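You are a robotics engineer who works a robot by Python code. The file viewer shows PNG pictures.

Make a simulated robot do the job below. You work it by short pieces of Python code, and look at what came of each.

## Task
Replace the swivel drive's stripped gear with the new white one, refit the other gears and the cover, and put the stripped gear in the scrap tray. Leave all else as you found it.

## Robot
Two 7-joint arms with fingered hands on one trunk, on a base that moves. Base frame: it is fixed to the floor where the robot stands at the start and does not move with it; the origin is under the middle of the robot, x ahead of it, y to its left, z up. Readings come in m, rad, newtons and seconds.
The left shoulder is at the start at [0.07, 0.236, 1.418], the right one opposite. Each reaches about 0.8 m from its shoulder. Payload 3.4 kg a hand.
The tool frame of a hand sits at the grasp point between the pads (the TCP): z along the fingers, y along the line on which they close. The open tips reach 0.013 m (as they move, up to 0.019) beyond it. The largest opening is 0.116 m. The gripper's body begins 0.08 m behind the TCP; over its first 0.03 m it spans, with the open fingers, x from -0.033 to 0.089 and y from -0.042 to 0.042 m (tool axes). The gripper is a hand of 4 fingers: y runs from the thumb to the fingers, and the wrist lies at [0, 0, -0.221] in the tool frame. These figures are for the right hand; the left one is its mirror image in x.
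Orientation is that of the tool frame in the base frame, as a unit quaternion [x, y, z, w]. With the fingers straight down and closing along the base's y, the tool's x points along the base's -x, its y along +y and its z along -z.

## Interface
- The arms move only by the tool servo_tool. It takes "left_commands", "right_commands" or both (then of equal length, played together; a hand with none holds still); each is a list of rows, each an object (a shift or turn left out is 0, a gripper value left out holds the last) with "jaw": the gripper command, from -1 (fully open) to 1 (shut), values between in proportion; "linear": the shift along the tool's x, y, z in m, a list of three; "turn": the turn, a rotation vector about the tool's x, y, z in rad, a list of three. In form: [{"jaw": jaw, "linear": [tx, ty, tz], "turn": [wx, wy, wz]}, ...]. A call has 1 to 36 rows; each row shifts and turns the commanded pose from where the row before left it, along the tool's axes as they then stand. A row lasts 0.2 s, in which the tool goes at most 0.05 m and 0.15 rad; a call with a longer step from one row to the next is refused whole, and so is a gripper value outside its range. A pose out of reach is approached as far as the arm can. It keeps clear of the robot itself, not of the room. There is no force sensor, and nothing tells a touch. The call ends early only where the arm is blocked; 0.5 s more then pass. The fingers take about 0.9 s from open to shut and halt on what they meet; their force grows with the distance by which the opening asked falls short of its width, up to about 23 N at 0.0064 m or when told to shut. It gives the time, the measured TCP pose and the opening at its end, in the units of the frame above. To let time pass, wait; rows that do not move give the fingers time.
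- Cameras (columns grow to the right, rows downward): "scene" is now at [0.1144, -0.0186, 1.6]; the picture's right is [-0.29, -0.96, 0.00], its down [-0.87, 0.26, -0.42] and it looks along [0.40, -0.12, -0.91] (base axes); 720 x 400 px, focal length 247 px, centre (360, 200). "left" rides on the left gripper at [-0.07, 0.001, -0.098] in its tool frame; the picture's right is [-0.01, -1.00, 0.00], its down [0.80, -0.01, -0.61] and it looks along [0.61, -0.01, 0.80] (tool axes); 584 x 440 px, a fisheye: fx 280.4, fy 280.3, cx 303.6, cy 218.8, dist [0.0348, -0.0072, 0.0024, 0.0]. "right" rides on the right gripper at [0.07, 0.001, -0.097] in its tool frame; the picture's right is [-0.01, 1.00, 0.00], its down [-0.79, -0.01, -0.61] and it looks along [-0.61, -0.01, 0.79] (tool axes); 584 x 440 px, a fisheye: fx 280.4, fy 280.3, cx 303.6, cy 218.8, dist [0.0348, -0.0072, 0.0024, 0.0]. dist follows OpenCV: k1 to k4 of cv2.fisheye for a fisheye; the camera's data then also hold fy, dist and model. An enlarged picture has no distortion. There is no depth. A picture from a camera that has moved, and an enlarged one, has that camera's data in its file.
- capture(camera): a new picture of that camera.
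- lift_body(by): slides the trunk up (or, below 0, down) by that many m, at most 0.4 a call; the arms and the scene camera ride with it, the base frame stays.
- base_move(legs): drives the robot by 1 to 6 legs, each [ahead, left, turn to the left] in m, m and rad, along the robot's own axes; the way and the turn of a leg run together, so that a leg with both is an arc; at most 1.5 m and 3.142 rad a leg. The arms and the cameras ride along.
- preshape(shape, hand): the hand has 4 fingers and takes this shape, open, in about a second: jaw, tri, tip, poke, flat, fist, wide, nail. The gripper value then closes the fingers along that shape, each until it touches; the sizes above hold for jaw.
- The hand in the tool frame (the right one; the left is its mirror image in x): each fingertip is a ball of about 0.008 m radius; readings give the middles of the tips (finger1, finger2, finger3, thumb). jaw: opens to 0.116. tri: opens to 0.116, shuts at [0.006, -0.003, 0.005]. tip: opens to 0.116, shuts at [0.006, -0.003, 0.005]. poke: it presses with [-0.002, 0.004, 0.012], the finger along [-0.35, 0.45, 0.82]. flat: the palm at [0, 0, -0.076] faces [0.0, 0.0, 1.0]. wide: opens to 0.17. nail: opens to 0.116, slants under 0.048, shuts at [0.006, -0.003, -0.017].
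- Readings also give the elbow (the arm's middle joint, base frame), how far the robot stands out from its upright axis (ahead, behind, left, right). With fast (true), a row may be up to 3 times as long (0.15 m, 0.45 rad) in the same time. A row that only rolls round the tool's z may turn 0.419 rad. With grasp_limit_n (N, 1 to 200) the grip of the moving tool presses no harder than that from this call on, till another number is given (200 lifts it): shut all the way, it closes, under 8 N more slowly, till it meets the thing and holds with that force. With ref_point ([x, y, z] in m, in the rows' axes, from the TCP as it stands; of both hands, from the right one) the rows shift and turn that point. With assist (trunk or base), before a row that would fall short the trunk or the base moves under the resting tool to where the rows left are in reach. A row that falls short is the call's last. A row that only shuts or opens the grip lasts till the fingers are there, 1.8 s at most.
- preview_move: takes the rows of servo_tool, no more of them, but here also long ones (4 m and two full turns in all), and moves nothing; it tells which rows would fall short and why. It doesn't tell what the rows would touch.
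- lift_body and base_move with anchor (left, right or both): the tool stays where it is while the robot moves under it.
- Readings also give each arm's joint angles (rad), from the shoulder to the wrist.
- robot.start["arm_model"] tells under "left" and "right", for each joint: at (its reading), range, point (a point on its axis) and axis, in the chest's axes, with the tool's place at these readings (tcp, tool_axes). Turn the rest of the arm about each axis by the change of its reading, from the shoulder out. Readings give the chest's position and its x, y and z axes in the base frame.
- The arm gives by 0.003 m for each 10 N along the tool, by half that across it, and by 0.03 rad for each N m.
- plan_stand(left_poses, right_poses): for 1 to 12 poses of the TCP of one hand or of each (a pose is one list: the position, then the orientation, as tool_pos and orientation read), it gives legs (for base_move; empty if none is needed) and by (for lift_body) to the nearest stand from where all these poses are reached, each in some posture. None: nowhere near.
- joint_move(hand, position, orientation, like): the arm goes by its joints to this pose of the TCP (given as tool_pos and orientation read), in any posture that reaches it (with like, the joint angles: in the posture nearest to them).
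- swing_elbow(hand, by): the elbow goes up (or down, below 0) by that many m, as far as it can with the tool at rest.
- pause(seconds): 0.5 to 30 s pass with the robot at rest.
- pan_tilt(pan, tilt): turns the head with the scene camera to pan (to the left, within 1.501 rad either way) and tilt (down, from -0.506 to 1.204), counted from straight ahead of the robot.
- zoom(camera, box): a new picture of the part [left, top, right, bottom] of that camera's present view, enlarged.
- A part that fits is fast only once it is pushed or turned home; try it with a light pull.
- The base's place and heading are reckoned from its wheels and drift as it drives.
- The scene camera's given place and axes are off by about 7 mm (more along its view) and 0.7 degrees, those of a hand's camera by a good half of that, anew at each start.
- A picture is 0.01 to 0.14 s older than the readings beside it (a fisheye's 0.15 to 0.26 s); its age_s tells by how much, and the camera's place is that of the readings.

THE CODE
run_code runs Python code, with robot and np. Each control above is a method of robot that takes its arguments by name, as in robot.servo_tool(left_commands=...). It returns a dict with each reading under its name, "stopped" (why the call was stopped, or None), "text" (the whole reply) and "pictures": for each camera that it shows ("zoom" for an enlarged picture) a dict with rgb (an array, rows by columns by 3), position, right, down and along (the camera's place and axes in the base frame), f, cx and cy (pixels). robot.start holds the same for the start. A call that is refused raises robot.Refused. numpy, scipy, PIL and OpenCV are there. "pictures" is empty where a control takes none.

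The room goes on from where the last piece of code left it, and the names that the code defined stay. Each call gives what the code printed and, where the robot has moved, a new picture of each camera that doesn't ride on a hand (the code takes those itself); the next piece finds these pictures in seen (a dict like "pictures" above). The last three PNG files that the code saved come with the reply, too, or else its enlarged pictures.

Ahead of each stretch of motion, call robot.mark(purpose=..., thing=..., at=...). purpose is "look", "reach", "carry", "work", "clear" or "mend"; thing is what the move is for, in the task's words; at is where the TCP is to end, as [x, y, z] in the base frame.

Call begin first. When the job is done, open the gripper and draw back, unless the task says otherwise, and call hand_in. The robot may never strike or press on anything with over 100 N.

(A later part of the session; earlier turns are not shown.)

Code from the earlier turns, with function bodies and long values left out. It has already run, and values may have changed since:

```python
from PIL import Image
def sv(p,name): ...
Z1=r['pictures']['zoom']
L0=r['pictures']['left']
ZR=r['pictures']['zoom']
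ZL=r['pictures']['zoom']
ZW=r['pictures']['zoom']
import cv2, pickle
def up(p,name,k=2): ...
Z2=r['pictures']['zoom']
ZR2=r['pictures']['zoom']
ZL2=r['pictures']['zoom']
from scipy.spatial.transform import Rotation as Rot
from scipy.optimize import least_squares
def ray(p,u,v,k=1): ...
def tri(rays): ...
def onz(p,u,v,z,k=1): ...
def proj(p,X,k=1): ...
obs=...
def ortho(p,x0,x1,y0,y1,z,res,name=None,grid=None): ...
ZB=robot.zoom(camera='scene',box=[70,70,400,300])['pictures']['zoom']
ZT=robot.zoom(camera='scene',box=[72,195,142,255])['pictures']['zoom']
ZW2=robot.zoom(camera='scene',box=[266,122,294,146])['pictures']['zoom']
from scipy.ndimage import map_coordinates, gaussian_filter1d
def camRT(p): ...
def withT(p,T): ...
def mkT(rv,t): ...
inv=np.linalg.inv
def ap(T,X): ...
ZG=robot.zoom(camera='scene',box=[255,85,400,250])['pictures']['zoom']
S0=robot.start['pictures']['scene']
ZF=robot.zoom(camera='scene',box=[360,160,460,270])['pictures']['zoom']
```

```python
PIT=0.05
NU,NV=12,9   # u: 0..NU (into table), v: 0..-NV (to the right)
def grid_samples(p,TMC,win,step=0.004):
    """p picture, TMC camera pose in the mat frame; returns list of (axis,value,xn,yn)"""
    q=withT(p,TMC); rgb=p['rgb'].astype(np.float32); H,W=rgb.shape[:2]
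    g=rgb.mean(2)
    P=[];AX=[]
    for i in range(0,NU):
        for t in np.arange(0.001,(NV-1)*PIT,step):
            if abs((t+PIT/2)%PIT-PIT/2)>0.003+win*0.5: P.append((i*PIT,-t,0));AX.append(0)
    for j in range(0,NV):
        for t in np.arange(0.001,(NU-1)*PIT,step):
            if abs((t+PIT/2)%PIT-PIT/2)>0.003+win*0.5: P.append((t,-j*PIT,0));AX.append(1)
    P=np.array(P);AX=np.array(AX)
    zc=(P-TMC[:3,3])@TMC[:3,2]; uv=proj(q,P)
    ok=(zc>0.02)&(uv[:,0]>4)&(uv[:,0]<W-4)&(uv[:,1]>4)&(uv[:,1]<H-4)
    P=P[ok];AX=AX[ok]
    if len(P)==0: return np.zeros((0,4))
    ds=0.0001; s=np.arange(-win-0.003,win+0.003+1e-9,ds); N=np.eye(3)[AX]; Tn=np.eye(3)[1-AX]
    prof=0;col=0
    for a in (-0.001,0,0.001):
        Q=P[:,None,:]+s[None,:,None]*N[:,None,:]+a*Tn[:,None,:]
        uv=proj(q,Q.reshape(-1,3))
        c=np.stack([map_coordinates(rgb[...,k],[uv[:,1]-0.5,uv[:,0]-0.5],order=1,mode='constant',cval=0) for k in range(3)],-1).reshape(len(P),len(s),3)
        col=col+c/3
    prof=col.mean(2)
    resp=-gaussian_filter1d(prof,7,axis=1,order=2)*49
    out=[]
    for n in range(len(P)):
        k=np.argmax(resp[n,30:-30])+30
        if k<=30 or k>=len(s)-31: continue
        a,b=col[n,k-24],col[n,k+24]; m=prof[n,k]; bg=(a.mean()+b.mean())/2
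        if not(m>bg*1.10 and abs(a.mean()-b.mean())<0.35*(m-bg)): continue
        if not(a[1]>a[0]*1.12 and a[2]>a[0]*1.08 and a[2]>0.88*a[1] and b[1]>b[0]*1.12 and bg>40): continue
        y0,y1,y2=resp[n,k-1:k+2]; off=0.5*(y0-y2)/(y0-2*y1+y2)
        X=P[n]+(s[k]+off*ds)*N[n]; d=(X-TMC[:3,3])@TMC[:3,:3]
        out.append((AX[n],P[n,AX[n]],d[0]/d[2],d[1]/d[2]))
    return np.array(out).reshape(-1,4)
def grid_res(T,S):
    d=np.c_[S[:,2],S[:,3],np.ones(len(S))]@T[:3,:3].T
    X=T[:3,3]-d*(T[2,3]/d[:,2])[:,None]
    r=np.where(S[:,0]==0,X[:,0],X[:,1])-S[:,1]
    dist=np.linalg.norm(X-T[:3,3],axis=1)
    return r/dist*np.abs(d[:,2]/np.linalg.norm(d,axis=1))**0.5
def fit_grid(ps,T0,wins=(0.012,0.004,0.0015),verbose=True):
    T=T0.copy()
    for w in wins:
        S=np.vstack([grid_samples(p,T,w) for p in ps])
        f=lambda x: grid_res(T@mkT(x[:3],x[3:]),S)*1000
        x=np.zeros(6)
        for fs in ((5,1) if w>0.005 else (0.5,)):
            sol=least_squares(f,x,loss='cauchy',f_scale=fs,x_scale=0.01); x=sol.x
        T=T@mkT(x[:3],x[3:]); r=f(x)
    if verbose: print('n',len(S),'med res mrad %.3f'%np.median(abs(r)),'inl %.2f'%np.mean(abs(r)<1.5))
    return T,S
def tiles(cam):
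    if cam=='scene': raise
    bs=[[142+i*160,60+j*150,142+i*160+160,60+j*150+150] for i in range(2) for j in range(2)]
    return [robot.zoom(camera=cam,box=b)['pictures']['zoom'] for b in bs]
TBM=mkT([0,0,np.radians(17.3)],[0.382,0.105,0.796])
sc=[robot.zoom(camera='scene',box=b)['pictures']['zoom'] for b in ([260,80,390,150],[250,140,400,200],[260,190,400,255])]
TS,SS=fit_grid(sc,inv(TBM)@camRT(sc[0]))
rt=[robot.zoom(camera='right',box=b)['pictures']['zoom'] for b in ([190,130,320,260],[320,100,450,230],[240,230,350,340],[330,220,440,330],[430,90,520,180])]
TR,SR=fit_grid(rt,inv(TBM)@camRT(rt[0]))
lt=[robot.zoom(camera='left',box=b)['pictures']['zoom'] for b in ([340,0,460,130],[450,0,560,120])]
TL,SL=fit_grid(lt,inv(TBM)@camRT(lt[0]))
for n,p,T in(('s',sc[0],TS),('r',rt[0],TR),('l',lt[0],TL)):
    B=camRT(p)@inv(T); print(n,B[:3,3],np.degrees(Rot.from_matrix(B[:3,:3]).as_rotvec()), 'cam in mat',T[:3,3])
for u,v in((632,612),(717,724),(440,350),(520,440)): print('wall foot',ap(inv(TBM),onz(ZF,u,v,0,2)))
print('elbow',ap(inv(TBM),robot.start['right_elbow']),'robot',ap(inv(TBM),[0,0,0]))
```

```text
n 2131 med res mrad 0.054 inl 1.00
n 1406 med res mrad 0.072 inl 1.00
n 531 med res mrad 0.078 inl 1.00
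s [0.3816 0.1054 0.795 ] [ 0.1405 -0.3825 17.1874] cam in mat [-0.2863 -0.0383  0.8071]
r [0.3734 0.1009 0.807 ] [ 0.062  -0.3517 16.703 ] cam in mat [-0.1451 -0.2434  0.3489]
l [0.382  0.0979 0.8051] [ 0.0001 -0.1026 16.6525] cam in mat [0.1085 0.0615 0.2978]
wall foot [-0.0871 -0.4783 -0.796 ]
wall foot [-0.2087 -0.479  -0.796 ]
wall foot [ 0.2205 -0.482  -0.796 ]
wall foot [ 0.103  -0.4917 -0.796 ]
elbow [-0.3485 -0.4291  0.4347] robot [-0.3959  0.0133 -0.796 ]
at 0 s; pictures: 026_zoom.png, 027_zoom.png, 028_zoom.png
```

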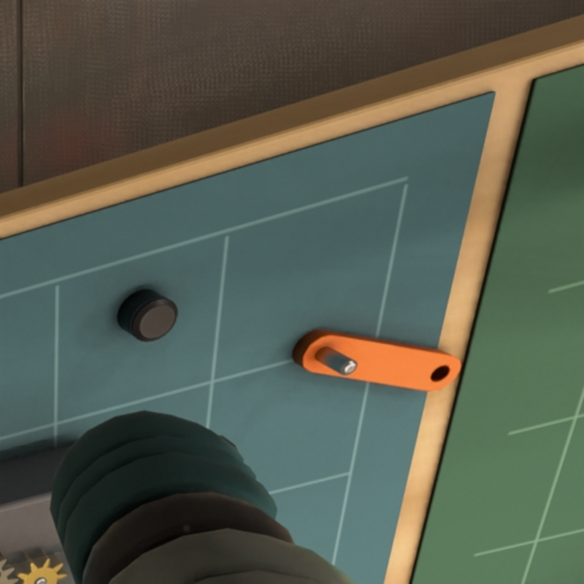

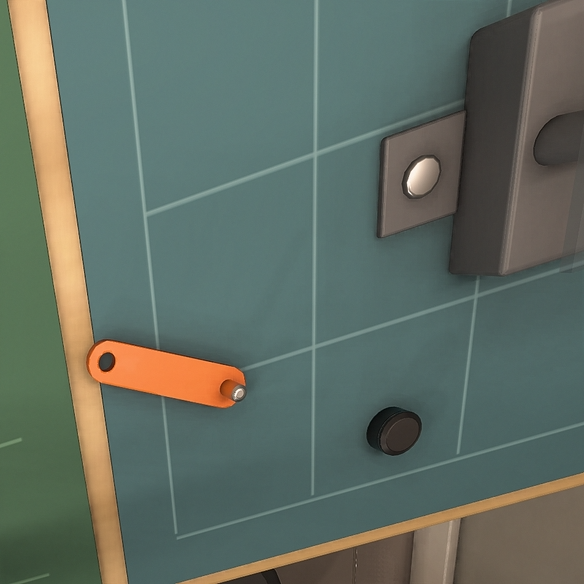

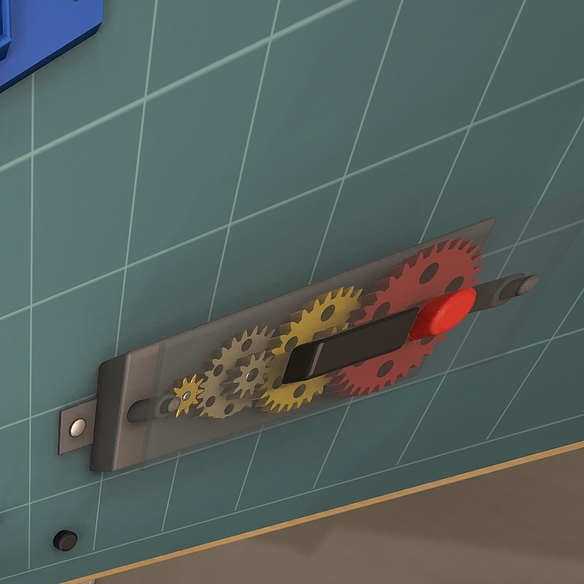

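```python
def corr(p):
    for ref,T in((sc[0],TS),(rt[0],TR),(lt[0],TL)):
        if np.allclose(p['position'],ref['position']): return withT(p,T)
G={}
for n,o in obs.items():
    X,e=tri([ray(corr(a[0]),*a[1:]) for a in o]); G[n]=X; print(n,X*1000,e*1000)
ex={
'redhole1':[(Z2,780,316,2),(ZR2,399,642,2)],
'redhole2':[(Z2,873,312,2),(ZR2,258,614,2),(ZL2,682,901,2)],
'redhole3':[(Z2,916,238,2),(ZR2,138,705,2)],
'redhole5':[(Z2,868,170,2),(ZR2,160,819,2),(ZL2,856,695,2)],
'yelhole1':[(Z2,713,415,2),(ZR2,546,515,2),(ZL2,475,955,2)],
'yelhole2':[(Z2,630,420,2),(ZR2,673,540,2)],
'g1hole1':[(Z2,569,511,2),(ZR2,807,424,2),(ZL2,302,998,2)],
'g1hole2':[(Z2,493,515,2),(ZR2,918,447,2),(ZL2,255,980,2)],
'g1hole3':[(Z2,455,458,2),(ZL2,274,904,2)],
'g1bore':[(Z2,525,434,2),(ZR2,841,567,2),(ZL2,357,914,2)],
'houseFL':[(Z2,341,753,2),(ZL2,20,1148,2)],
'houseBL':[(Z2,186,515,2),(ZL2,55,861,2)],
'houseBR':[(Z2,953,77,2),(ZL2,950,532,2)],
'houseFR':[(Z2,1115,290,2),(ZR,77,288,1)],
'covBL':[(Z2,148,445,2),(ZL2,146,842,2)],
'covBR':[(Z2,957,2,2),(ZR,124,468,1)],
}
for n,o in ex.items():
    X,e=tri([ray(corr(a[0]),*a[1:]) for a in o]); G[n]=X; print(n,X*1000,e*1000)
print('white', onz(corr(ZW2),688,363,0.018,2), 'holes',np.mean([onz(corr(ZW2),u,v,0.007,2) for u,v in((622,466),(795,356))],0))
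for u,v in ((400,365),(885,135),(955,405),(450,640)): print('tray rim',onz(corr(ZT),u,v,0.03,2))
for u,v in ((1028,425),(550,660)): print('tray foot',onz(corr(ZT),u,v,0.0,2))
S0c=corr(S0)
for u,v in ((272,164),(152,213)): print('board foot',onz(S0c,u,v,0))
for z in(0.15,0.2,0.25,0.3): print(z,[onz(S0c,u,v,z) for u,v in((226,83),(75,139))])
```

```text
boltL [ 86.5829 -78.0302   5.1686] [0.1414 0.1414]
boltR [  86.7749 -262.1794    4.7856] [0.0576 0.0576]
postL [ 86.1502 -99.1868  59.7474] [0.1114 0.1114]
postR [  86.2967 -241.0852   60.4413] [0.0983 0.1892 0.233 ]
pin [  86.3428 -119.8854   38.1516] [0.1702 0.2164 0.1192]
g1 [  86.2564 -145.7818   44.1789] [0.0421 0.0706 0.0636]
red [  86.4461 -206.759    67.7578] [0.1678 0.3211 0.3395]
hA [  91.6137 -148.9608   74.1581] [0.1767 0.1148 0.1785]
hB [  92.1689 -184.8429   73.2645] [0.3855 0.2751 0.2097]
hC [  80.2839 -184.8071   74.063 ] [0.3197 0.2609 0.1817]
hD [  80.4251 -149.051    73.5766] [0.1177 0.2156 0.1894]
knob [ 18.8677 -74.9544   7.8476] [0.7952 0.7952]
redhole1 [  78.3452 -192.8121   50.8621] [0.1176 0.1176]
redhole2 [  70.2583 -206.6161   50.8543] [0.0382 0.0317 0.04  ]
redhole3 [  78.6128 -220.5567   50.2764] [0.0078 0.0078]
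redhole5 [  94.4477 -220.7472   50.8982] [0.198  0.1993 0.3954]
yelhole1 [  71.7352 -174.8191   44.0435] [0.178  0.1602 0.0959]
yelhole2 [  78.8125 -162.2884   44.0861] [0.11 0.11]
g1hole1 [  73.2831 -145.8607   36.9782] [0.0714 0.0899 0.1474]
g1hole2 [  79.8907 -134.5635   36.7125] [0.0933 0.1046 0.0451]
g1hole3 [  92.879  -134.6501   36.7174] [0.0538 0.0538]
g1bore [  86.3757 -145.8329   45.3533] [0.3542 0.1728 0.269 ]
houseFL [ 59.5243 -91.6623  28.4682] [0.0981 0.0981]
houseBL [113.8271 -91.5026  27.5582] [0.0097 0.0097]
houseBR [ 113.3818 -249.0462   28.5463] [0.1443 0.1443]
houseFR [  62.6313 -250.589    20.7568] [1.6693 1.6693]
covBL [111.3206 -89.9152  60.6388] [0.4504 0.4504]
covBR [ 107.7644 -248.4337   63.7474] [0.4275 0.4275]
white [ 0.4324 -0.1365  0.018 ] holes [ 0.4341 -0.1367  0.007 ]
tray rim [0.4435 0.5659 0.03  ]
tray rim [0.4424 0.4529 0.03  ]
tray rim [0.3568 0.4549 0.03  ]
tray rim [0.3617 0.5681 0.03  ]
tray foot [ 0.3658  0.4598 -0.    ]
tray foot [0.3677 0.572  0.    ]
board foot [ 0.3283 -0.05    0.    ]
board foot [ 0.3764  0.3846 -0.    ]
0.15 [array([ 0.6297, -0.0597,  0.15  ]), array([0.6567, 0.4441, 0.15  ])]
0.2 [array([ 0.56  , -0.0581,  0.2   ]), array([0.585 , 0.4074, 0.2   ])]
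0.25 [array([ 0.4903, -0.0565,  0.25  ]), array([0.5132, 0.3707, 0.25  ])]
0.3 [array([ 0.4206, -0.0549,  0.3   ]), array([0.4415, 0.334 , 0.3   ])]
at 0 s; pictures: none, as the robot has not moved
```

```python
TBM=mkT([0,0,np.radians(16.8)],[0.379,0.1005,0.805])
def Rtool(yaw,tilt=None):
    # yaw: direction of tool x in the mat frame (rad), fingers down
    x=np.array([np.cos(yaw),np.sin(yaw),0]); z=np.array([0,0,-1.]); return np.c_[x,np.cross(z,x),z]
def pose_B(pm,yaw):
    R=TBM[:3,:3]@Rtool(yaw); return list(np.round(ap(TBM,pm),4))+list(np.round(Rot.from_matrix(R).as_quat(),4))
h=np.pi/2
drv=[pose_B([0.086,-0.146,0.045],h),pose_B([0.086,-0.207,0.12],h),pose_B([0.2,-0.3,0.02],h)]
wh=[pose_B([0.434,-0.1365,0.018],2.8)]
lf=[pose_B([0.086,-0.146,0.045],h),pose_B([0.086,-0.146,0.1],h)]
tr=[pose_B([0.405,0.515,0.025],h)]
for n,a,b in(('drive',lf,drv),('far',tr,wh),('all',lf+tr,drv+wh)):
    r=robot.plan_stand(left_poses=a,right_poses=b); print(n,r['text'])
for u,v in ((150,342),(250,300),(330,275),(415,258),(500,250),(600,252)):
    print('chest edge',onz(S0,u,v,0.85),onz(S0,u,v,1.4))
for z in (0.1,0.2,0.3): print(z,[onz(L0,u,v,z) for u,v in((330,190),(385,190),(298,160),(418,135))])
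for z in (0.6,0.7,0.8,0.9): print(z,[onz(L0,u,v,z) for u,v in((335,368),(430,310))])
ZZ=robot.zoom(camera='left',box=[280,120,450,380])['pictures']['zoom']; sv(ZZ,'z1.png')
```

```text
drive legs: [[0.225, 0.0, 0.0]]
by: -0.1
far legs: [[0.3, 0.225, 0.0], [0.0, 0.0, 0.262]]
by: -0.2
all legs: None
by: None
chest edge [0.2082 0.5319 0.85  ] [0.1394 0.1282 1.4   ]
chest edge [0.2366 0.2677 0.85  ] [0.147  0.0578 1.4   ]
chest edge [0.2382 0.0358 0.85  ] [ 0.1474 -0.0041  1.4   ]
chest edge [ 0.2128 -0.2215  0.85  ] [ 0.1406 -0.0727  1.4   ]
chest edge [ 0.161  -0.4795  0.85  ] [ 0.1268 -0.1415  1.4   ]
chest edge [ 0.0681 -0.7682  0.85  ] [ 0.1021 -0.2185  1.4   ]
0.1 [array([-0.1465,  0.0712,  0.1   ]), array([-0.1409, -0.1671,  0.1   ]), array([-0.0092,  0.2053,  0.1   ]), array([ 0.1175, -0.2632,  0.1   ])]
0.2 [array([-0.0852,  0.0828,  0.2   ]), array([-0.0802, -0.1317,  0.2   ]), array([0.0384, 0.2036, 0.2   ]), array([ 0.1524, -0.2182,  0.2   ])]
0.3 [array([-0.024 ,  0.0944,  0.3   ]), array([-0.0196, -0.0964,  0.3   ]), array([0.0859, 0.2018, 0.3   ]), array([ 0.1873, -0.1733,  0.3   ])]
0.6 [array([-0.7609,  0.035 ,  0.6   ]), array([-0.3083, -0.2544,  0.6   ])]
0.7 [array([-0.5167,  0.0654,  0.7   ]), array([-0.1541, -0.1664,  0.7   ])]
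0.8 [array([-0.2725,  0.0958,  0.8   ]), array([ 0.0002, -0.0785,  0.8   ])]
0.9 [array([-0.0282,  0.1262,  0.9   ]), array([0.1545, 0.0094, 0.9   ])]
at 0 s; pictures: scene, z1.png
```

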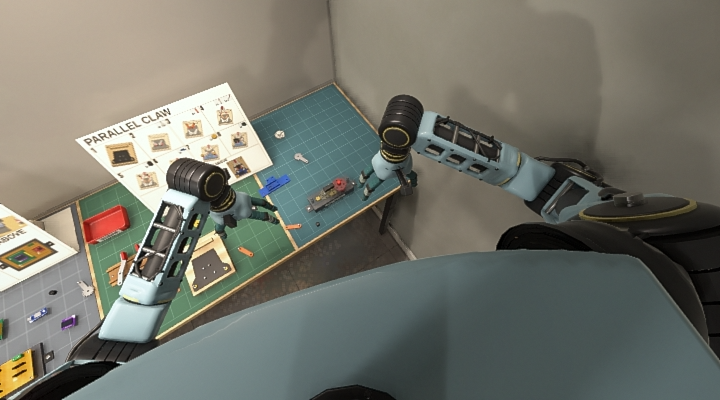

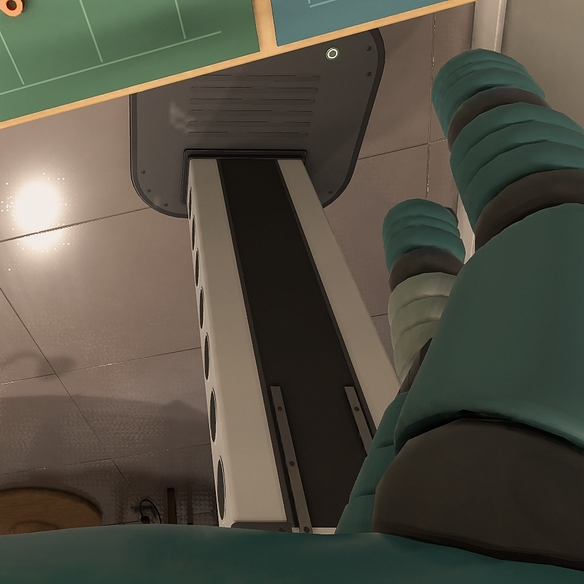

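```python
def pose_cand(pm,yaw,ur,vr,hd,dz):
    TMR=mkT([0,0,hd],[ur,vr,-0.805+dz]); T=inv(TMR)
    R=T[:3,:3]@Rtool(yaw); return list(np.round(ap(T,pm),4))+list(np.round(Rot.from_matrix(R).as_quat(),4))
import io,contextlib
for ur,vr,hd,dz in ((-0.24,0.07,-0.09,-0.12),(-0.24,0.06,-0.2,-0.1),(-0.22,0.07,-0.29,-0.1),(-0.24,0.04,0,-0.14)):
    c=lambda pm,y: pose_cand(pm,y,ur,vr,hd,dz)
    a=[c([0.086,-0.146,0.045],h),c([0.086,-0.146,0.1],h)]
    b=[c([0.086,-0.146,0.045],h),c([0.086,-0.207,0.13],h),c([0.24,-0.3,0.02],h),c([0.2,-0.15,0.02],h)]
    print(ur,vr,hd,dz,a[0][:3],robot.plan_stand(left_poses=a)['text'].replace('\n',' '),'|',robot.plan_stand(right_poses=b)['text'].replace('\n',' '))
for ur,vr,hd,dz in ((-0.13,0.1,0,-0.12),(-0.12,0.12,0,-0.14),(-0.10,0.12,0,-0.12),(-0.13,0.12,0,-0.2)):
    c=lambda pm,y: pose_cand(pm,y,ur,vr,hd,dz)
    a=[c([0.405,0.515,0.025],0)]
    b=[c([0.434,-0.1365,0.018],2.8)]
    print(ur,vr,hd,dz,robot.plan_stand(left_poses=a)['text'].replace('\n',' '),'|',robot.plan_stand(right_poses=b)['text'].replace('\n',' '))
```

```text
-0.24 0.07 -0.09 -0.12 [np.float64(0.3441), np.float64(-0.1858), np.float64(0.97)] legs: [[0.075, -0.075, 0.0]] by: 0.0 | legs: [[0.075, 0.0, 0.0]] by: 0.0
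-0.24 0.06 -0.2 -0.1 [np.float64(0.3604), np.float64(-0.1371), np.float64(0.95)] legs: [[0.075, -0.075, 0.0]] by: 0.0 | legs: [[0.075, 0.0, 0.0]] by: -0.1
-0.22 0.07 -0.29 -0.1 [np.float64(0.355), np.float64(-0.1195), np.float64(0.95)] legs: [[0.075, -0.075, 0.0]] by: 0.0 | legs: [[0.075, 0.0, 0.0]] by: -0.1
-0.24 0.04 0 -0.14 [np.float64(0.326), np.float64(-0.186), np.float64(0.99)] legs: [[0.075, -0.075, 0.0]] by: 0.0 | legs: [] by: -0.1
-0.13 0.1 0 -0.12 legs: [[0.075, 0.0, 0.0]] by: -0.1 | legs: [[0.075, 0.0, 0.0]] by: -0.1
-0.12 0.12 0 -0.14 legs: [[0.075, 0.075, 0.0]] by: 0.0 | legs: [[0.075, 0.0, 0.0]] by: -0.1
-0.1 0.12 0 -0.12 legs: [[0.075, 0.0, 0.0]] by: 0.0 | legs: [[0.075, 0.0, 0.0]] by: 0.0
-0.13 0.12 0 -0.2 legs: [[0.075, 0.0, 0.0]] by: 0.0 | legs: [[0.075, 0.0, 0.0]] by: 0.0
at 0 s; pictures: scene
```

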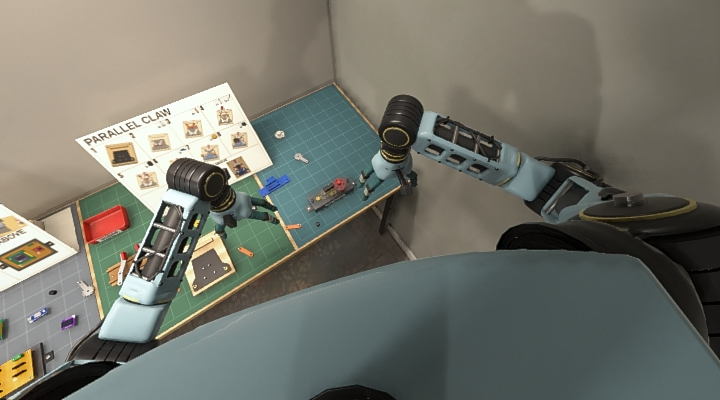

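```python
def Tof(r,hand):
    T=np.eye(4); T[:3,:3]=Rot.from_quat(r[hand+'_orientation']).as_matrix(); T[:3,3]=r[hand+'_tool_pos']; return T
def Tp(p):
    T=np.eye(4); T[:3,:3]=Rot.from_quat(p[3:]).as_matrix(); T[:3,3]=p[:3]; return T
def row(A,B,jaw=None):
    D=inv(A)@B; d={'linear':[float(x) for x in D[:3,3]],'turn':[float(x) for x in Rot.from_matrix(D[:3,:3]).as_rotvec()]}
    if jaw is not None: d['jaw']=float(np.clip(jaw,-1,1))
    return d
def prev(hand,Ts,T0):
    rows=[];A=T0
    for B in Ts: rows.append(row(A,B));A=B
    return robot.preview_move(**{hand+'_commands':rows})
for ur,vr,hd,dz in ((-0.24,0.07,-0.09,-0.12),(-0.22,0.05,-0.15,-0.15),(-0.22,0.07,-0.29,-0.15),(-0.22,0.04,0,-0.16)):
    c=lambda pm,y: Tp(pose_cand(pm,y,ur,vr,hd,dz))
    print(ur,vr,hd,dz)
    print(' L',prev('left',[c([0.086,-0.146,0.1],h),c([0.086,-0.146,0.045],h)],Tof(robot.start,'left'))['text'])
    print(' R',prev('right',[c([0.086,-0.207,0.13],h),c([0.086,-0.146,0.045],h),c([0.2,-0.15,0.02],h),c([0.24,-0.3,0.02],h)],Tof(robot.start,'right'))['text'])
```

```text
-0.24 0.07 -0.09 -0.12
 L left hand would fall short: row 1, 2 (row 1: the arm would meet the other arm; short by 0.082 m and 0.332 rad; the last pose is in reach with the trunk moved by -0.35 m; with assist the robot looks for a place from which the rows are in reach)
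left fingertips at the last pose, as now bent (base frame): [[0.41, -0.198, 0.966], [0.407, -0.16, 0.966], [0.275, -0.172, 0.965], [0.279, -0.21, 0.965]]
 R every row is in reach
right fingertips at the last pose, as now bent (base frame): [[0.575, -0.301, 0.94], [0.578, -0.339, 0.94], [0.447, -0.351, 0.94], [0.443, -0.313, 0.94]]
-0.22 0.05 -0.15 -0.15
 L left hand would fall short: row 1, 2 (row 1: the arm would meet the other arm; short by 0.039 m and 0.157 rad; the last pose is in reach with the trunk moved by -0.35 m; with assist the robot looks for a place from which the rows are in reach)
left fingertips at the last pose, as now bent (base frame): [[0.398, -0.156, 0.996], [0.393, -0.119, 0.996], [0.262, -0.138, 0.995], [0.268, -0.176, 0.995]]
 R every row is in reach
right fingertips at the last pose, as now bent (base frame): [[0.569, -0.249, 0.97], [0.574, -0.287, 0.97], [0.444, -0.307, 0.97], [0.438, -0.269, 0.97]]
-0.22 0.07 -0.29 -0.15
 L left hand would fall short: row 1, 2 (row 1: the arm would meet the other arm; short by 0.016 m and 0.07 rad; the last pose is in reach with the trunk moved by -0.25 m; with assist the robot looks for a place from which the rows are in reach)
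left fingertips at the last pose, as now bent (base frame): [[0.422, -0.118, 0.996], [0.411, -0.082, 0.995], [0.285, -0.119, 0.995], [0.296, -0.156, 0.995]]
 R every row is in reach
right fingertips at the last pose, as now bent (base frame): [[0.604, -0.187, 0.97], [0.614, -0.223, 0.97], [0.488, -0.261, 0.97], [0.477, -0.225, 0.97]]
-0.22 0.04 0 -0.16
 L left hand would fall short: row 1, 2 (row 1: the arm would meet the robot's body; short by 0.067 m and 0.262 rad; the last pose is in reach with the trunk moved by -0.35 m; with assist the robot looks for a place from which the rows are in reach)
left fingertips at the last pose, as now bent (base frame): [[0.37, -0.204, 1.005], [0.37, -0.166, 1.005], [0.238, -0.166, 1.005], [0.238, -0.204, 1.005]]
 R every row is in reach
right fingertips at the last pose, as now bent (base frame): [[0.525, -0.322, 0.98], [0.525, -0.36, 0.98], [0.393, -0.36, 0.98], [0.393, -0.322, 0.98]]
at 0 s; pictures: scene
```

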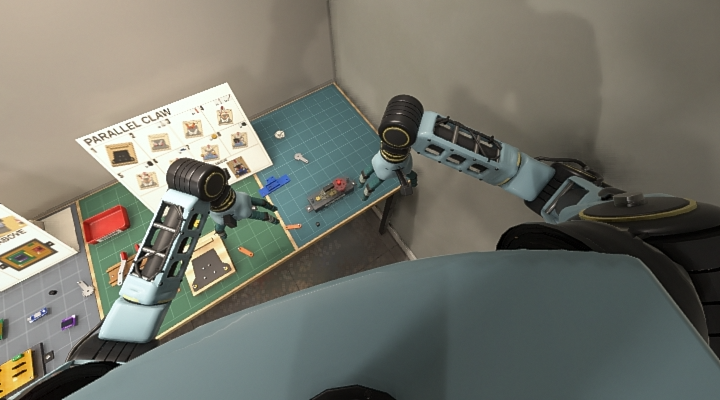

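```python
def prev2(TL_,TR_,r0):
    o={}
    for hand,Ts in(('left',TL_),('right',TR_)):
        rows=[];A=Tof(r0,hand)
        for B in Ts: rows.append(row(A,B));A=B
        o[hand+'_commands']=rows
    return robot.preview_move(**o)
for ur,vr,hd,dz in ((-0.22,0.07,-0.29,-0.15),(-0.24,0.07,-0.29,-0.15),(-0.24,0.05,-0.2,-0.16),(-0.24,0.08,-0.35,-0.15),(-0.22,0.09,-0.29,-0.17)):
    c=lambda pm,y: Tp(pose_cand(pm,y,ur,vr,hd,dz))
    P=c([0.2,-0.35,0.1],h)
    print(ur,vr,hd,dz,prev2([Tof(robot.start,'left'),c([0.086,-0.146,0.1],h),c([0.086,-0.146,0.04],h)],[P,P,P],robot.start)['text'].split('left fingertips')[0])
for ur,vr,hd,dz in ((-0.13,0.1,0,-0.15),(-0.12,0.12,0,-0.15),(-0.10,0.12,0,-0.15),(-0.1,0.14,0,-0.15),(-0.13,0.12,0,-0.22)):
    c=lambda pm,y: Tp(pose_cand(pm,y,ur,vr,hd,dz))
    print(ur,vr,hd,dz,prev2([c([0.405,0.515,0.02],0.5)],[c([0.434,-0.1365,0.015],2.8)],robot.start)['text'].split('left fingertips')[0])
```

```text
-0.22 0.07 -0.29 -0.15 every row is in reach

-0.24 0.07 -0.29 -0.15 every row is in reach

-0.24 0.05 -0.2 -0.16 every row is in reach

-0.24 0.08 -0.35 -0.15 every row is in reach

-0.22 0.09 -0.29 -0.17 every row is in reach

-0.13 0.1 0 -0.15 every row is in reach

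-0.12 0.12 0 -0.15 every row is in reach

-0.1 0.12 0 -0.15 every row is in reach

-0.1 0.14 0 -0.15 every row is in reach

-0.13 0.12 0 -0.22 every row is in reach
at 0 s; pictures: scene
```

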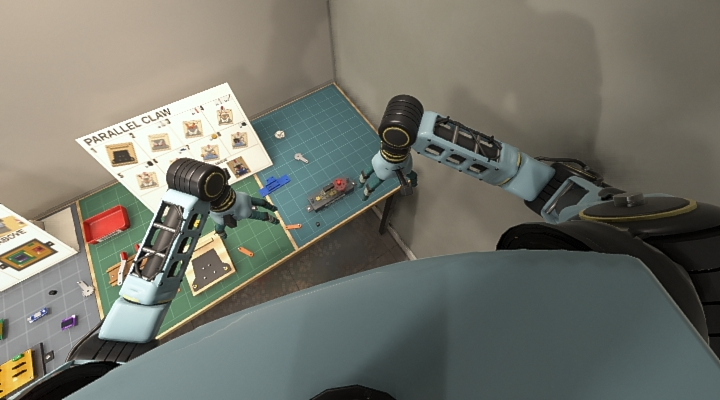

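```python
LOG=[]  # hand-eye data
LOG.append(dict(hand='right',stand=0,T=Tof(robot.start,'right'),TC=TR,S=SR))
LOG.append(dict(hand='left',stand=0,T=Tof(robot.start,'left'),TC=TL,S=SL))
X0={'right':inv(Tof(robot.start,'right'))@camRT(rt[0]),'left':inv(Tof(robot.start,'left'))@camRT(lt[0])}
HE={k:v.copy() for k,v in X0.items()}
def show(r,hand=None):
    print('t',r['t'],'stopped',r['stopped'],'base',r['robot x, y, heading'],'chest',r['chest position'])
    for h_ in ([hand] if hand else ['left','right']):
        T=inv(TBM)@Tof(r,h_)
        print(h_,'TCP mat mm',np.round(T[:3,3]*1000,2),'yaw %.2f'%np.degrees(np.arctan2(T[1,0],T[0,0])),'z',np.round(T[:3,2],4),'w',r[h_+'_grip_width'],'elbow mat',np.round(ap(inv(TBM),r[h_+'_elbow']),3),'q',r[h_+'_joint angles'])
HANDLE=np.array([0.0863,-0.167,0.068])
robot.mark(purpose='reach',thing='cover',at=[float(x) for x in ap(TBM,HANDLE)])
r=robot.base_move(legs=[[0.126,0.107,0.04]]); last=r
print(r['text']); show(r)
```

```text
t: 2.4
left_tool_pos: [0.5151, 0.3141, 1.0056]
left_orientation: [-0.018, 1.0, 0.0, -0.001]
left_grip_width: 0.1158
left_shape: jaw
left_fingertips: [[-0.0184, 0.0657, 0.0048], [0.0185, 0.0661, 0.0047], [0.0185, -0.0661, 0.0051], [-0.0184, -0.0666, 0.0042]]
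left_joint angles: [0.18, 0.466, -0.492, 1.913, 0.51, -1.82, 2.173]
left_elbow: [0.2517, 0.4603, 1.1755]
right_tool_pos: [0.5026, -0.0522, 1.0571]
right_orientation: [-0.018, 1.0, 0.0, -0.002]
right_grip_width: 0.1157
right_shape: jaw
right_fingertips: [[0.0192, 0.0661, 0.0049], [-0.0191, 0.0661, 0.0047], [-0.0183, -0.0659, 0.0043], [0.0198, -0.0663, 0.0053]]
right_joint angles: [0.428, 0.75, -0.784, 2.11, 0.85, -1.791, -0.621]
right_elbow: [0.3181, -0.2882, 1.2285]
trunk travel left (down, up): [-0.925, 0.015]
robot x, y, heading: [0.1253, 0.1118, 0.04]
stands out: [0.492, 0.263, 0.418, 0.483]
chest position: [0.1277, 0.1103, 1.4186]
chest axes: [[0.9993, 0.0373, -0.0018], [-0.0373, 0.9993, 0.0003], [0.0018, -0.0003, 1.0]]
head pan, tilt: [-0.291, 1.138]
t 2.4 stopped None base [0.1253, 0.1118, 0.04] chest [0.1277, 0.1103, 1.4186]
left TCP mat mm [192.03 165.15 200.6 ] yaw 165.26 z [-0.0019  0.0005 -1.    ] w 0.1158 elbow mat [-0.018  0.381  0.37 ] q [0.18, 0.466, -0.492, 1.913, 0.51, -1.82, 2.173]
right TCP mat mm [  74.19 -181.91  252.1 ] yaw 165.26 z [-0.0038  0.0011 -1.    ] w 0.1157 elbow mat [-0.171 -0.355  0.423] q [0.428, 0.75, -0.784, 2.11, 0.85, -1.791, -0.621]
at 2 s; pictures: scene
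```

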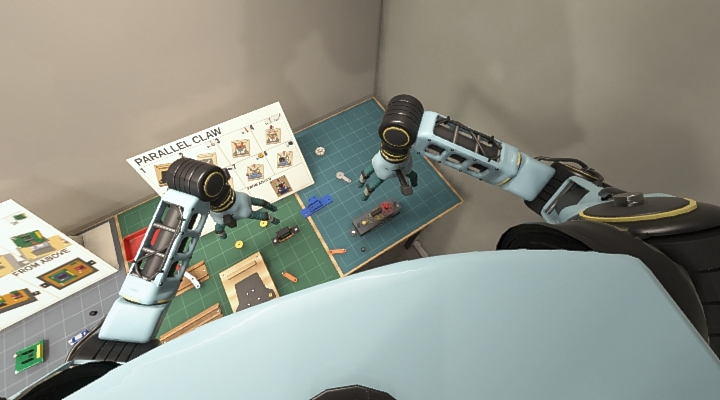

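```python
STAND=1
GP=np.array([[i*0.025,-j*0.025,0] for i in range(23) for j in range(17)])
def zoom(cam,box): return robot.zoom(camera=cam,box=[int(round(b)) for b in box])['pictures']['zoom']
def reg(cam,wins=(0.012,0.004,0.0015),log=True):
    r=robot.capture(camera=cam); p=r['pictures'][cam]
    if cam=='scene': T0=inv(TBM)@camRT(p)@SCORR
    else: T0=inv(TBM)@Tof(r,cam)@HE[cam]
    zc=(GP-T0[:3,3])@T0[:3,2]; uv=proj(withT(p,T0),GP[zc>0.03])
    if cam=='scene': boxes=[[x,y,x+108,y+60] for x in range(36,684,108) for y in range(10,330,60)]; mn=8
    else: boxes=[[x,y,x+120,y+120] for x in range(64,540,120) for y in range(10,370,120)]; mn=4
    ps=[zoom(cam,b) for b in boxes if ((uv[:,0]>b[0])&(uv[:,0]<b[2])&(uv[:,1]>b[1])&(uv[:,1]<b[3])).sum()>=mn]
    T,S=fit_grid(ps,T0,wins)
    d=dict(hand=cam,stand=STAND,TC=T,S=S,p=p,r=r,T=(Tof(r,cam) if cam!='scene' else camRT(p)))
    if log and cam!='scene': LOG.append(d)
    D=inv(T0)@T; print(cam,'vs predicted: mm',np.round((T[:3,3]-T0[:3,3])*1000,2),'deg',np.round(np.degrees(Rot.from_matrix(D[:3,:3]).as_rotvec()),2))
    return d
SCORR=inv(camRT(sc[0]))@TBM@TS
def zat(d,X,half,name=None,k=2):
    """zoom around mat point X; returns picture with the pose in the mat frame"""
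    u,v=proj(withT(d['p'],d['TC']),X); H,W=d['p']['rgb'].shape[:2]
    hw=half*(1.8 if d['hand']=='scene' else 1)
    z=withT(zoom(d['hand'],[max(0,u-hw),max(0,v-half),min(W,u+hw),min(H,v+half)]),d['TC'])
    if name: up(z,name,k)
    return z
dR=reg('right'); dL=reg('left'); dS=reg('scene')
sv(dR['p'],'z1.png'); sv(dL['p'],'z2.png')
A1=zat(dR,[0.086,-0.17,0.045],75,'z3.png')
```

```text
Traceback (most recent call last):
  File "code15", line 26, in <module>
    dR=reg('right'); dL=reg('left'); dS=reg('scene')
  File "code15", line 8, in reg
    else: T0=inv(TBM)@Tof(r,cam)@HE[cam]
                      ~~~^^^^^^^
  File "code12", line 3, in Tof
    T=np.eye(4); T[:3,:3]=Rot.from_quat(r[hand+'_orientation']).as_matrix(); T[:3,3]=r[hand+'_tool_pos']; return T
                                        ~^^^^^^^^^^^^^^^^^^^^^
KeyError: 'right_orientation'
at 2 s; pictures: none, as the robot has not moved
```

```python
def reg(cam,wins=(0.012,0.004,0.0015),log=True):
    r=robot.capture(camera=cam); p=r['pictures'][cam]
    if cam=='scene': T0=inv(TBM)@camRT(p)@SCORR; Tt=camRT(p)
    else:
        Tt=camRT(p)@inv(X0[cam]); D=inv(Tof(last,cam))@Tt
        print('  cam-derived tool vs reading mm',np.round(D[:3,3]*1000,2),np.round(np.degrees(Rot.from_matrix(D[:3,:3]).as_rotvec()),2))
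        T0=inv(TBM)@Tt@HE[cam]
    zc=(GP-T0[:3,3])@T0[:3,2]; uv=proj(withT(p,T0),GP[zc>0.03])
    if cam=='scene': boxes=[[x,y,x+108,y+60] for x in range(36,684,108) for y in range(10,330,60)]; mn=8
    else: boxes=[[x,y,x+120,y+120] for x in range(64,500,120) for y in range(10,370,120)]; mn=4
    ps=[zoom(cam,b) for b in boxes if ((uv[:,0]>b[0])&(uv[:,0]<b[2])&(uv[:,1]>b[1])&(uv[:,1]<b[3])).sum()>=mn]
    T,S=fit_grid(ps,T0,wins)
    d=dict(hand=cam,stand=STAND,TC=T,S=S,p=p,T=Tt,Tr=(Tof(last,cam) if cam!='scene' else Tt))
    if log and cam!='scene': LOG.append(d)
    D=inv(T0)@T; print(cam,'vs predicted: mm',np.round((T[:3,3]-T0[:3,3])*1000,2),'deg',np.round(np.degrees(Rot.from_matrix(D[:3,:3]).as_rotvec()),2))
    return d
dR=reg('right'); dL=reg('left'); dS=reg('scene')
sv(dR['p'],'z1.png'); sv(dL['p'],'z2.png')
A1=zat(dR,[0.086,-0.17,0.045],75,'z3.png')
```

```text
cam-derived tool vs reading mm [-1.4  -0.05 -1.24] [-0.   -0.06  0.11]
n 1833 med res mrad 0.157 inl 1.00
right vs predicted: mm [ 6.67  0.27 -0.93] deg [ 0.28  0.02 -0.23]
  cam-derived tool vs reading mm [-0.89 -0.96  2.29] [-0.07  0.09 -0.08]
n 322 med res mrad 0.098 inl 1.00
left vs predicted: mm [-3.55  4.39  0.93] deg [-0.02  0.22 -0.06]
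n 1276 med res mrad 0.053 inl 1.00
scene vs predicted: mm [-0.55  0.79 -0.4 ] deg [ 0.06 -0.01 -0.04]
at 2 s; pictures: z1.png, z2.png, z3.png
```

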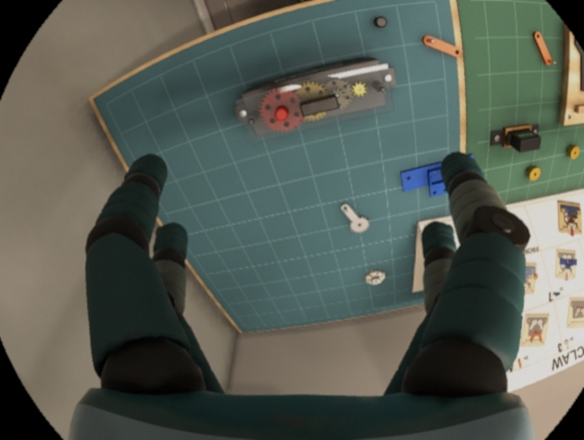

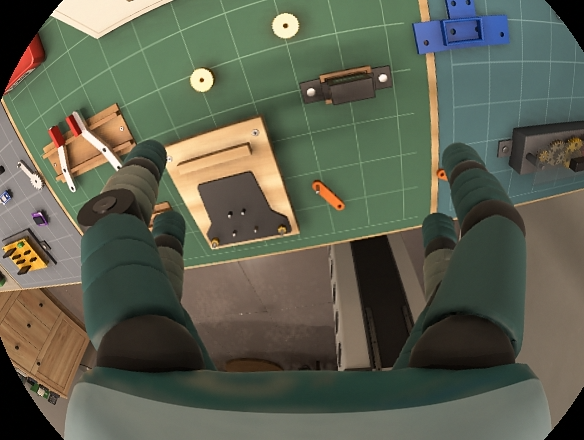

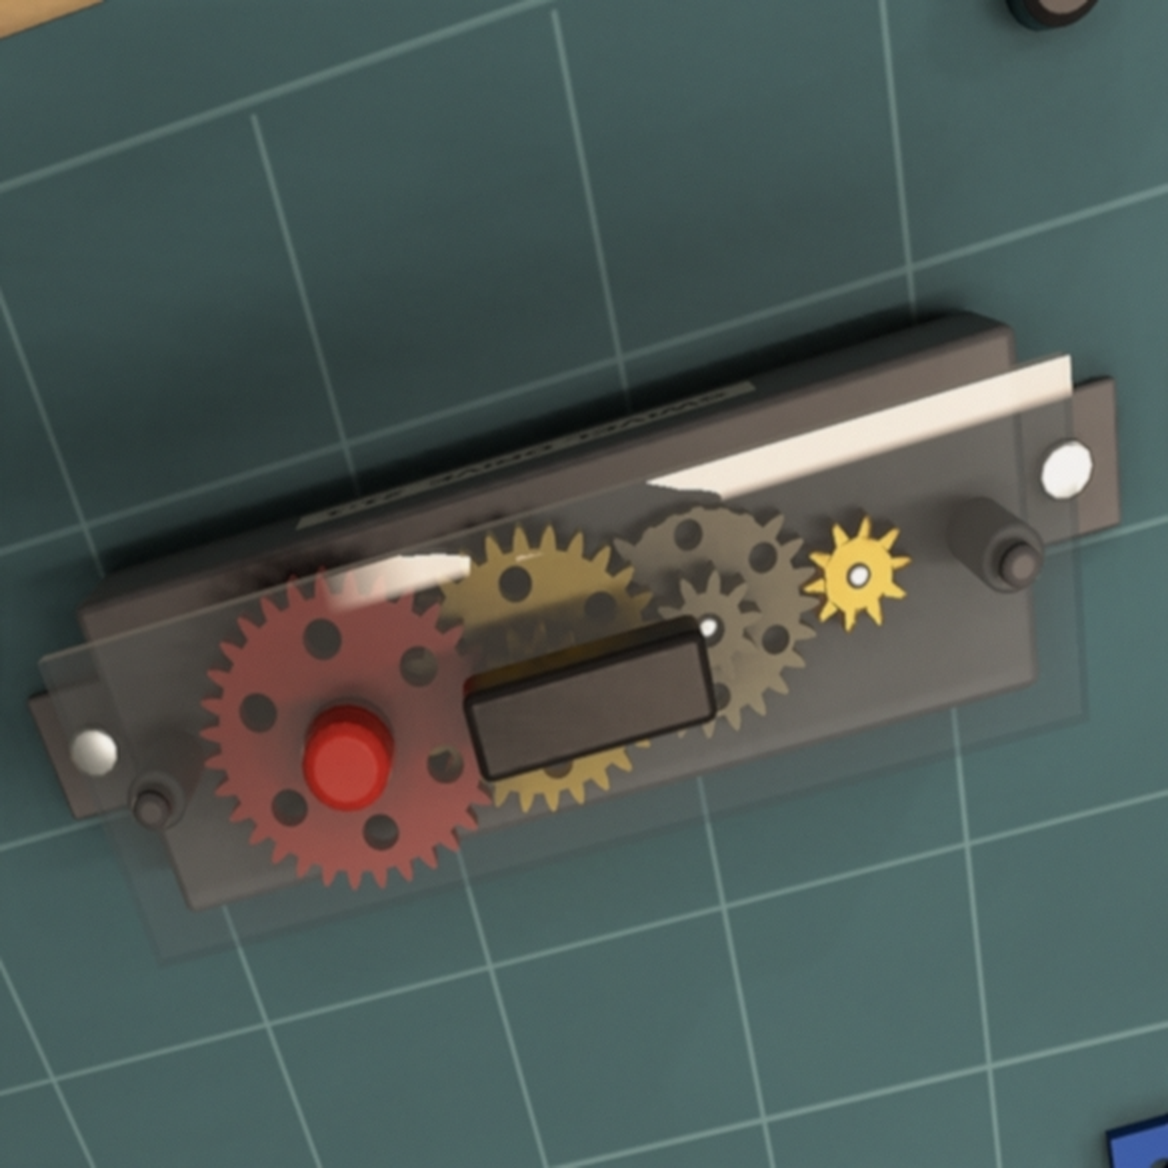

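```python
def Pm(p,yaw_deg):
    T=np.eye(4); T[:3,:3]=Rtool(np.radians(yaw_deg)); T[:3,3]=p; return T
def interp(A,B,s):
    T=np.eye(4); T[:3,3]=A[:3,3]*(1-s)+B[:3,3]*s
    rv=Rot.from_matrix(A[:3,:3].T@B[:3,:3]).as_rotvec(); T[:3,:3]=A[:3,:3]@Rot.from_rotvec(rv*s).as_matrix(); return T
def seg(A,B,lin=0.04,ang=0.14,n=None):
    d=np.linalg.norm(B[:3,3]-A[:3,3]); a=Rot.from_matrix(A[:3,:3].T@B[:3,:3]).magnitude()
    n=n or max(1,int(np.ceil(max(d/lin,a/ang)-1e-6)))
    return [interp(A,B,(i+1)/n) for i in range(n)]
def mkrows(A,Ts,jaws=None):
    rows=[]
    for i,B in enumerate(Ts):
        rows.append(row(A,B,None if jaws is None or jaws[i] is None else jaws[i])); A=B
    return rows
JAW={'left':-1.,'right':-1.}
def play(hand,A,Ts,jaws=None,**kw):
    global last
    r=robot.servo_tool(**{hand+'_commands':mkrows(A,Ts,jaws)},**kw); last=r
    if jaws is not None:
        for j in jaws:
            if j is not None: JAW[hand]=j
    show(r,hand); print(' tips',r[hand+'_fingertips'])
    if r['stopped']: print(r['text'])
    return r
def rd(hand): return inv(TBM)@Tof(last,hand)
r=robot.preshape(shape='tri',hand='right'); last=r; show(r,'right'); print(r['right_fingertips'])
pa=robot.capture(camera='right')['pictures']['right']; sv(pa,'z1.png')
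A=rd('right'); B=Pm([0.0863,-0.167,0.252],90)
Ts=seg(A,B); 
r=play('right',A,Ts,list(np.linspace(-1,0.35,len(Ts)+1)[1:]))
dR=reg('right'); sv(dR['p'],'z2.png')
```

```text
t 3.3 stopped None base [0.1253, 0.1118, 0.04] chest [0.1281, 0.1106, 1.4186]
right TCP mat mm [  74.47 -181.68  252.1 ] yaw 165.26 z [-0.0038  0.0011 -1.    ] w 0.1157 elbow mat [-0.171 -0.355  0.423] q [0.428, 0.75, -0.784, 2.11, 0.85, -1.791, -0.62]
[[0.0192, 0.0661, 0.0049], [-0.0191, 0.0661, 0.0047], [-0.0183, -0.0659, 0.0043], [0.0198, -0.0663, 0.0053]]
t 6.6 stopped None base [0.1253, 0.1118, 0.04] chest [0.128, 0.1106, 1.4181]
right TCP mat mm [  85.72 -164.81  253.7 ] yaw 90.03 z [ 0.0024 -0.0032 -1.    ] w 0.0372 elbow mat [-0.159 -0.336  0.41 ] q [0.428, 0.656, -0.771, 2.077, 0.789, -1.845, 0.686]
 tips [[0.0191, 0.0272, 0.0045], [-0.0189, 0.0276, 0.0053], [-0.019, -0.0257, 0.0036], [0.019, -0.0271, 0.0046]]
  cam-derived tool vs reading mm [-1.3   0.84 -0.99] [-0.03 -0.12  0.15]
n 1360 med res mrad 0.136 inl 1.00
right vs predicted: mm [ 5.68 -1.72 -1.91] deg [ 0.29  0.01 -0.26]
at 7 s; pictures: scene, z1.png, z2.png
```

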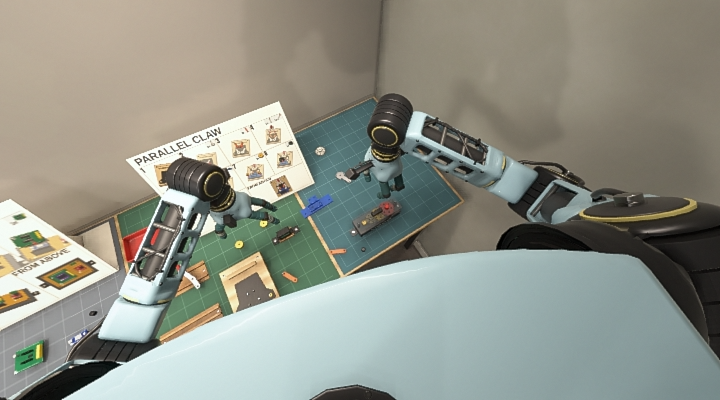

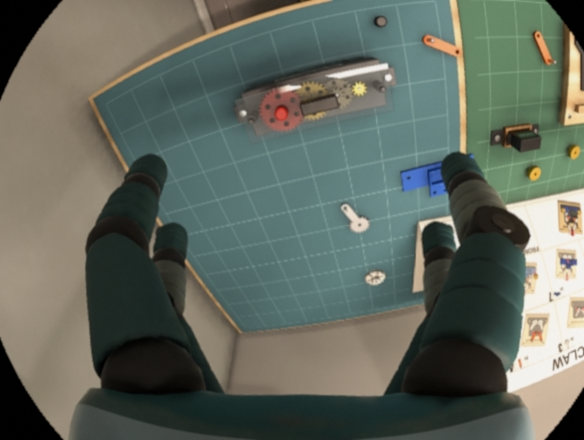

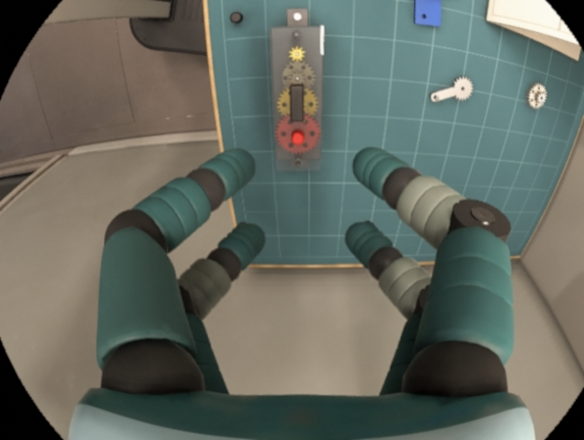

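```python
F1=zoom('right',[200,130,410,290]); up(F1,'z1.png')
TcT=inv(HE['right'])
def tipsC(r,hand): return ap(inv(HE[hand]),np.array(r[hand+'_fingertips']))
Fc=withT(F1,np.eye(4))
im=cv2.resize(F1['rgb'],None,fx=2,fy=2,interpolation=cv2.INTER_CUBIC)
def sphere_outline(C,R,n=60):
    d=np.linalg.norm(C); a=C/d; e1=np.cross(a,[0,1,0]); e1/=np.linalg.norm(e1); e2=np.cross(a,e1)
    t=np.linspace(0,2*np.pi,n); return C*(1-R*R/d/d)+R*np.sqrt(1-R*R/d/d)*(np.outer(np.cos(t),e1)+np.outer(np.sin(t),e2))
def poly(im,uv,col=(255,255,0),closed=True): cv2.polylines(im,[np.round((np.array(uv)-0.5)*16).astype(np.int32)],closed,col,1,cv2.LINE_AA,4)
for C in tipsC(last,'right'): poly(im,proj(Fc,sphere_outline(C,0.008),2))
Image.fromarray(im).save('z1.png')
dS=reg('scene')
zat(dS,[0.086,-0.165,0.27],22,'z2.png')
```

```text
n 1215 med res mrad 0.047 inl 1.00
scene vs predicted: mm [ 0.34  1.09 -0.5 ] deg [ 0.04  0.01 -0.06]
at 7 s; pictures: z1.png, z2.png
```

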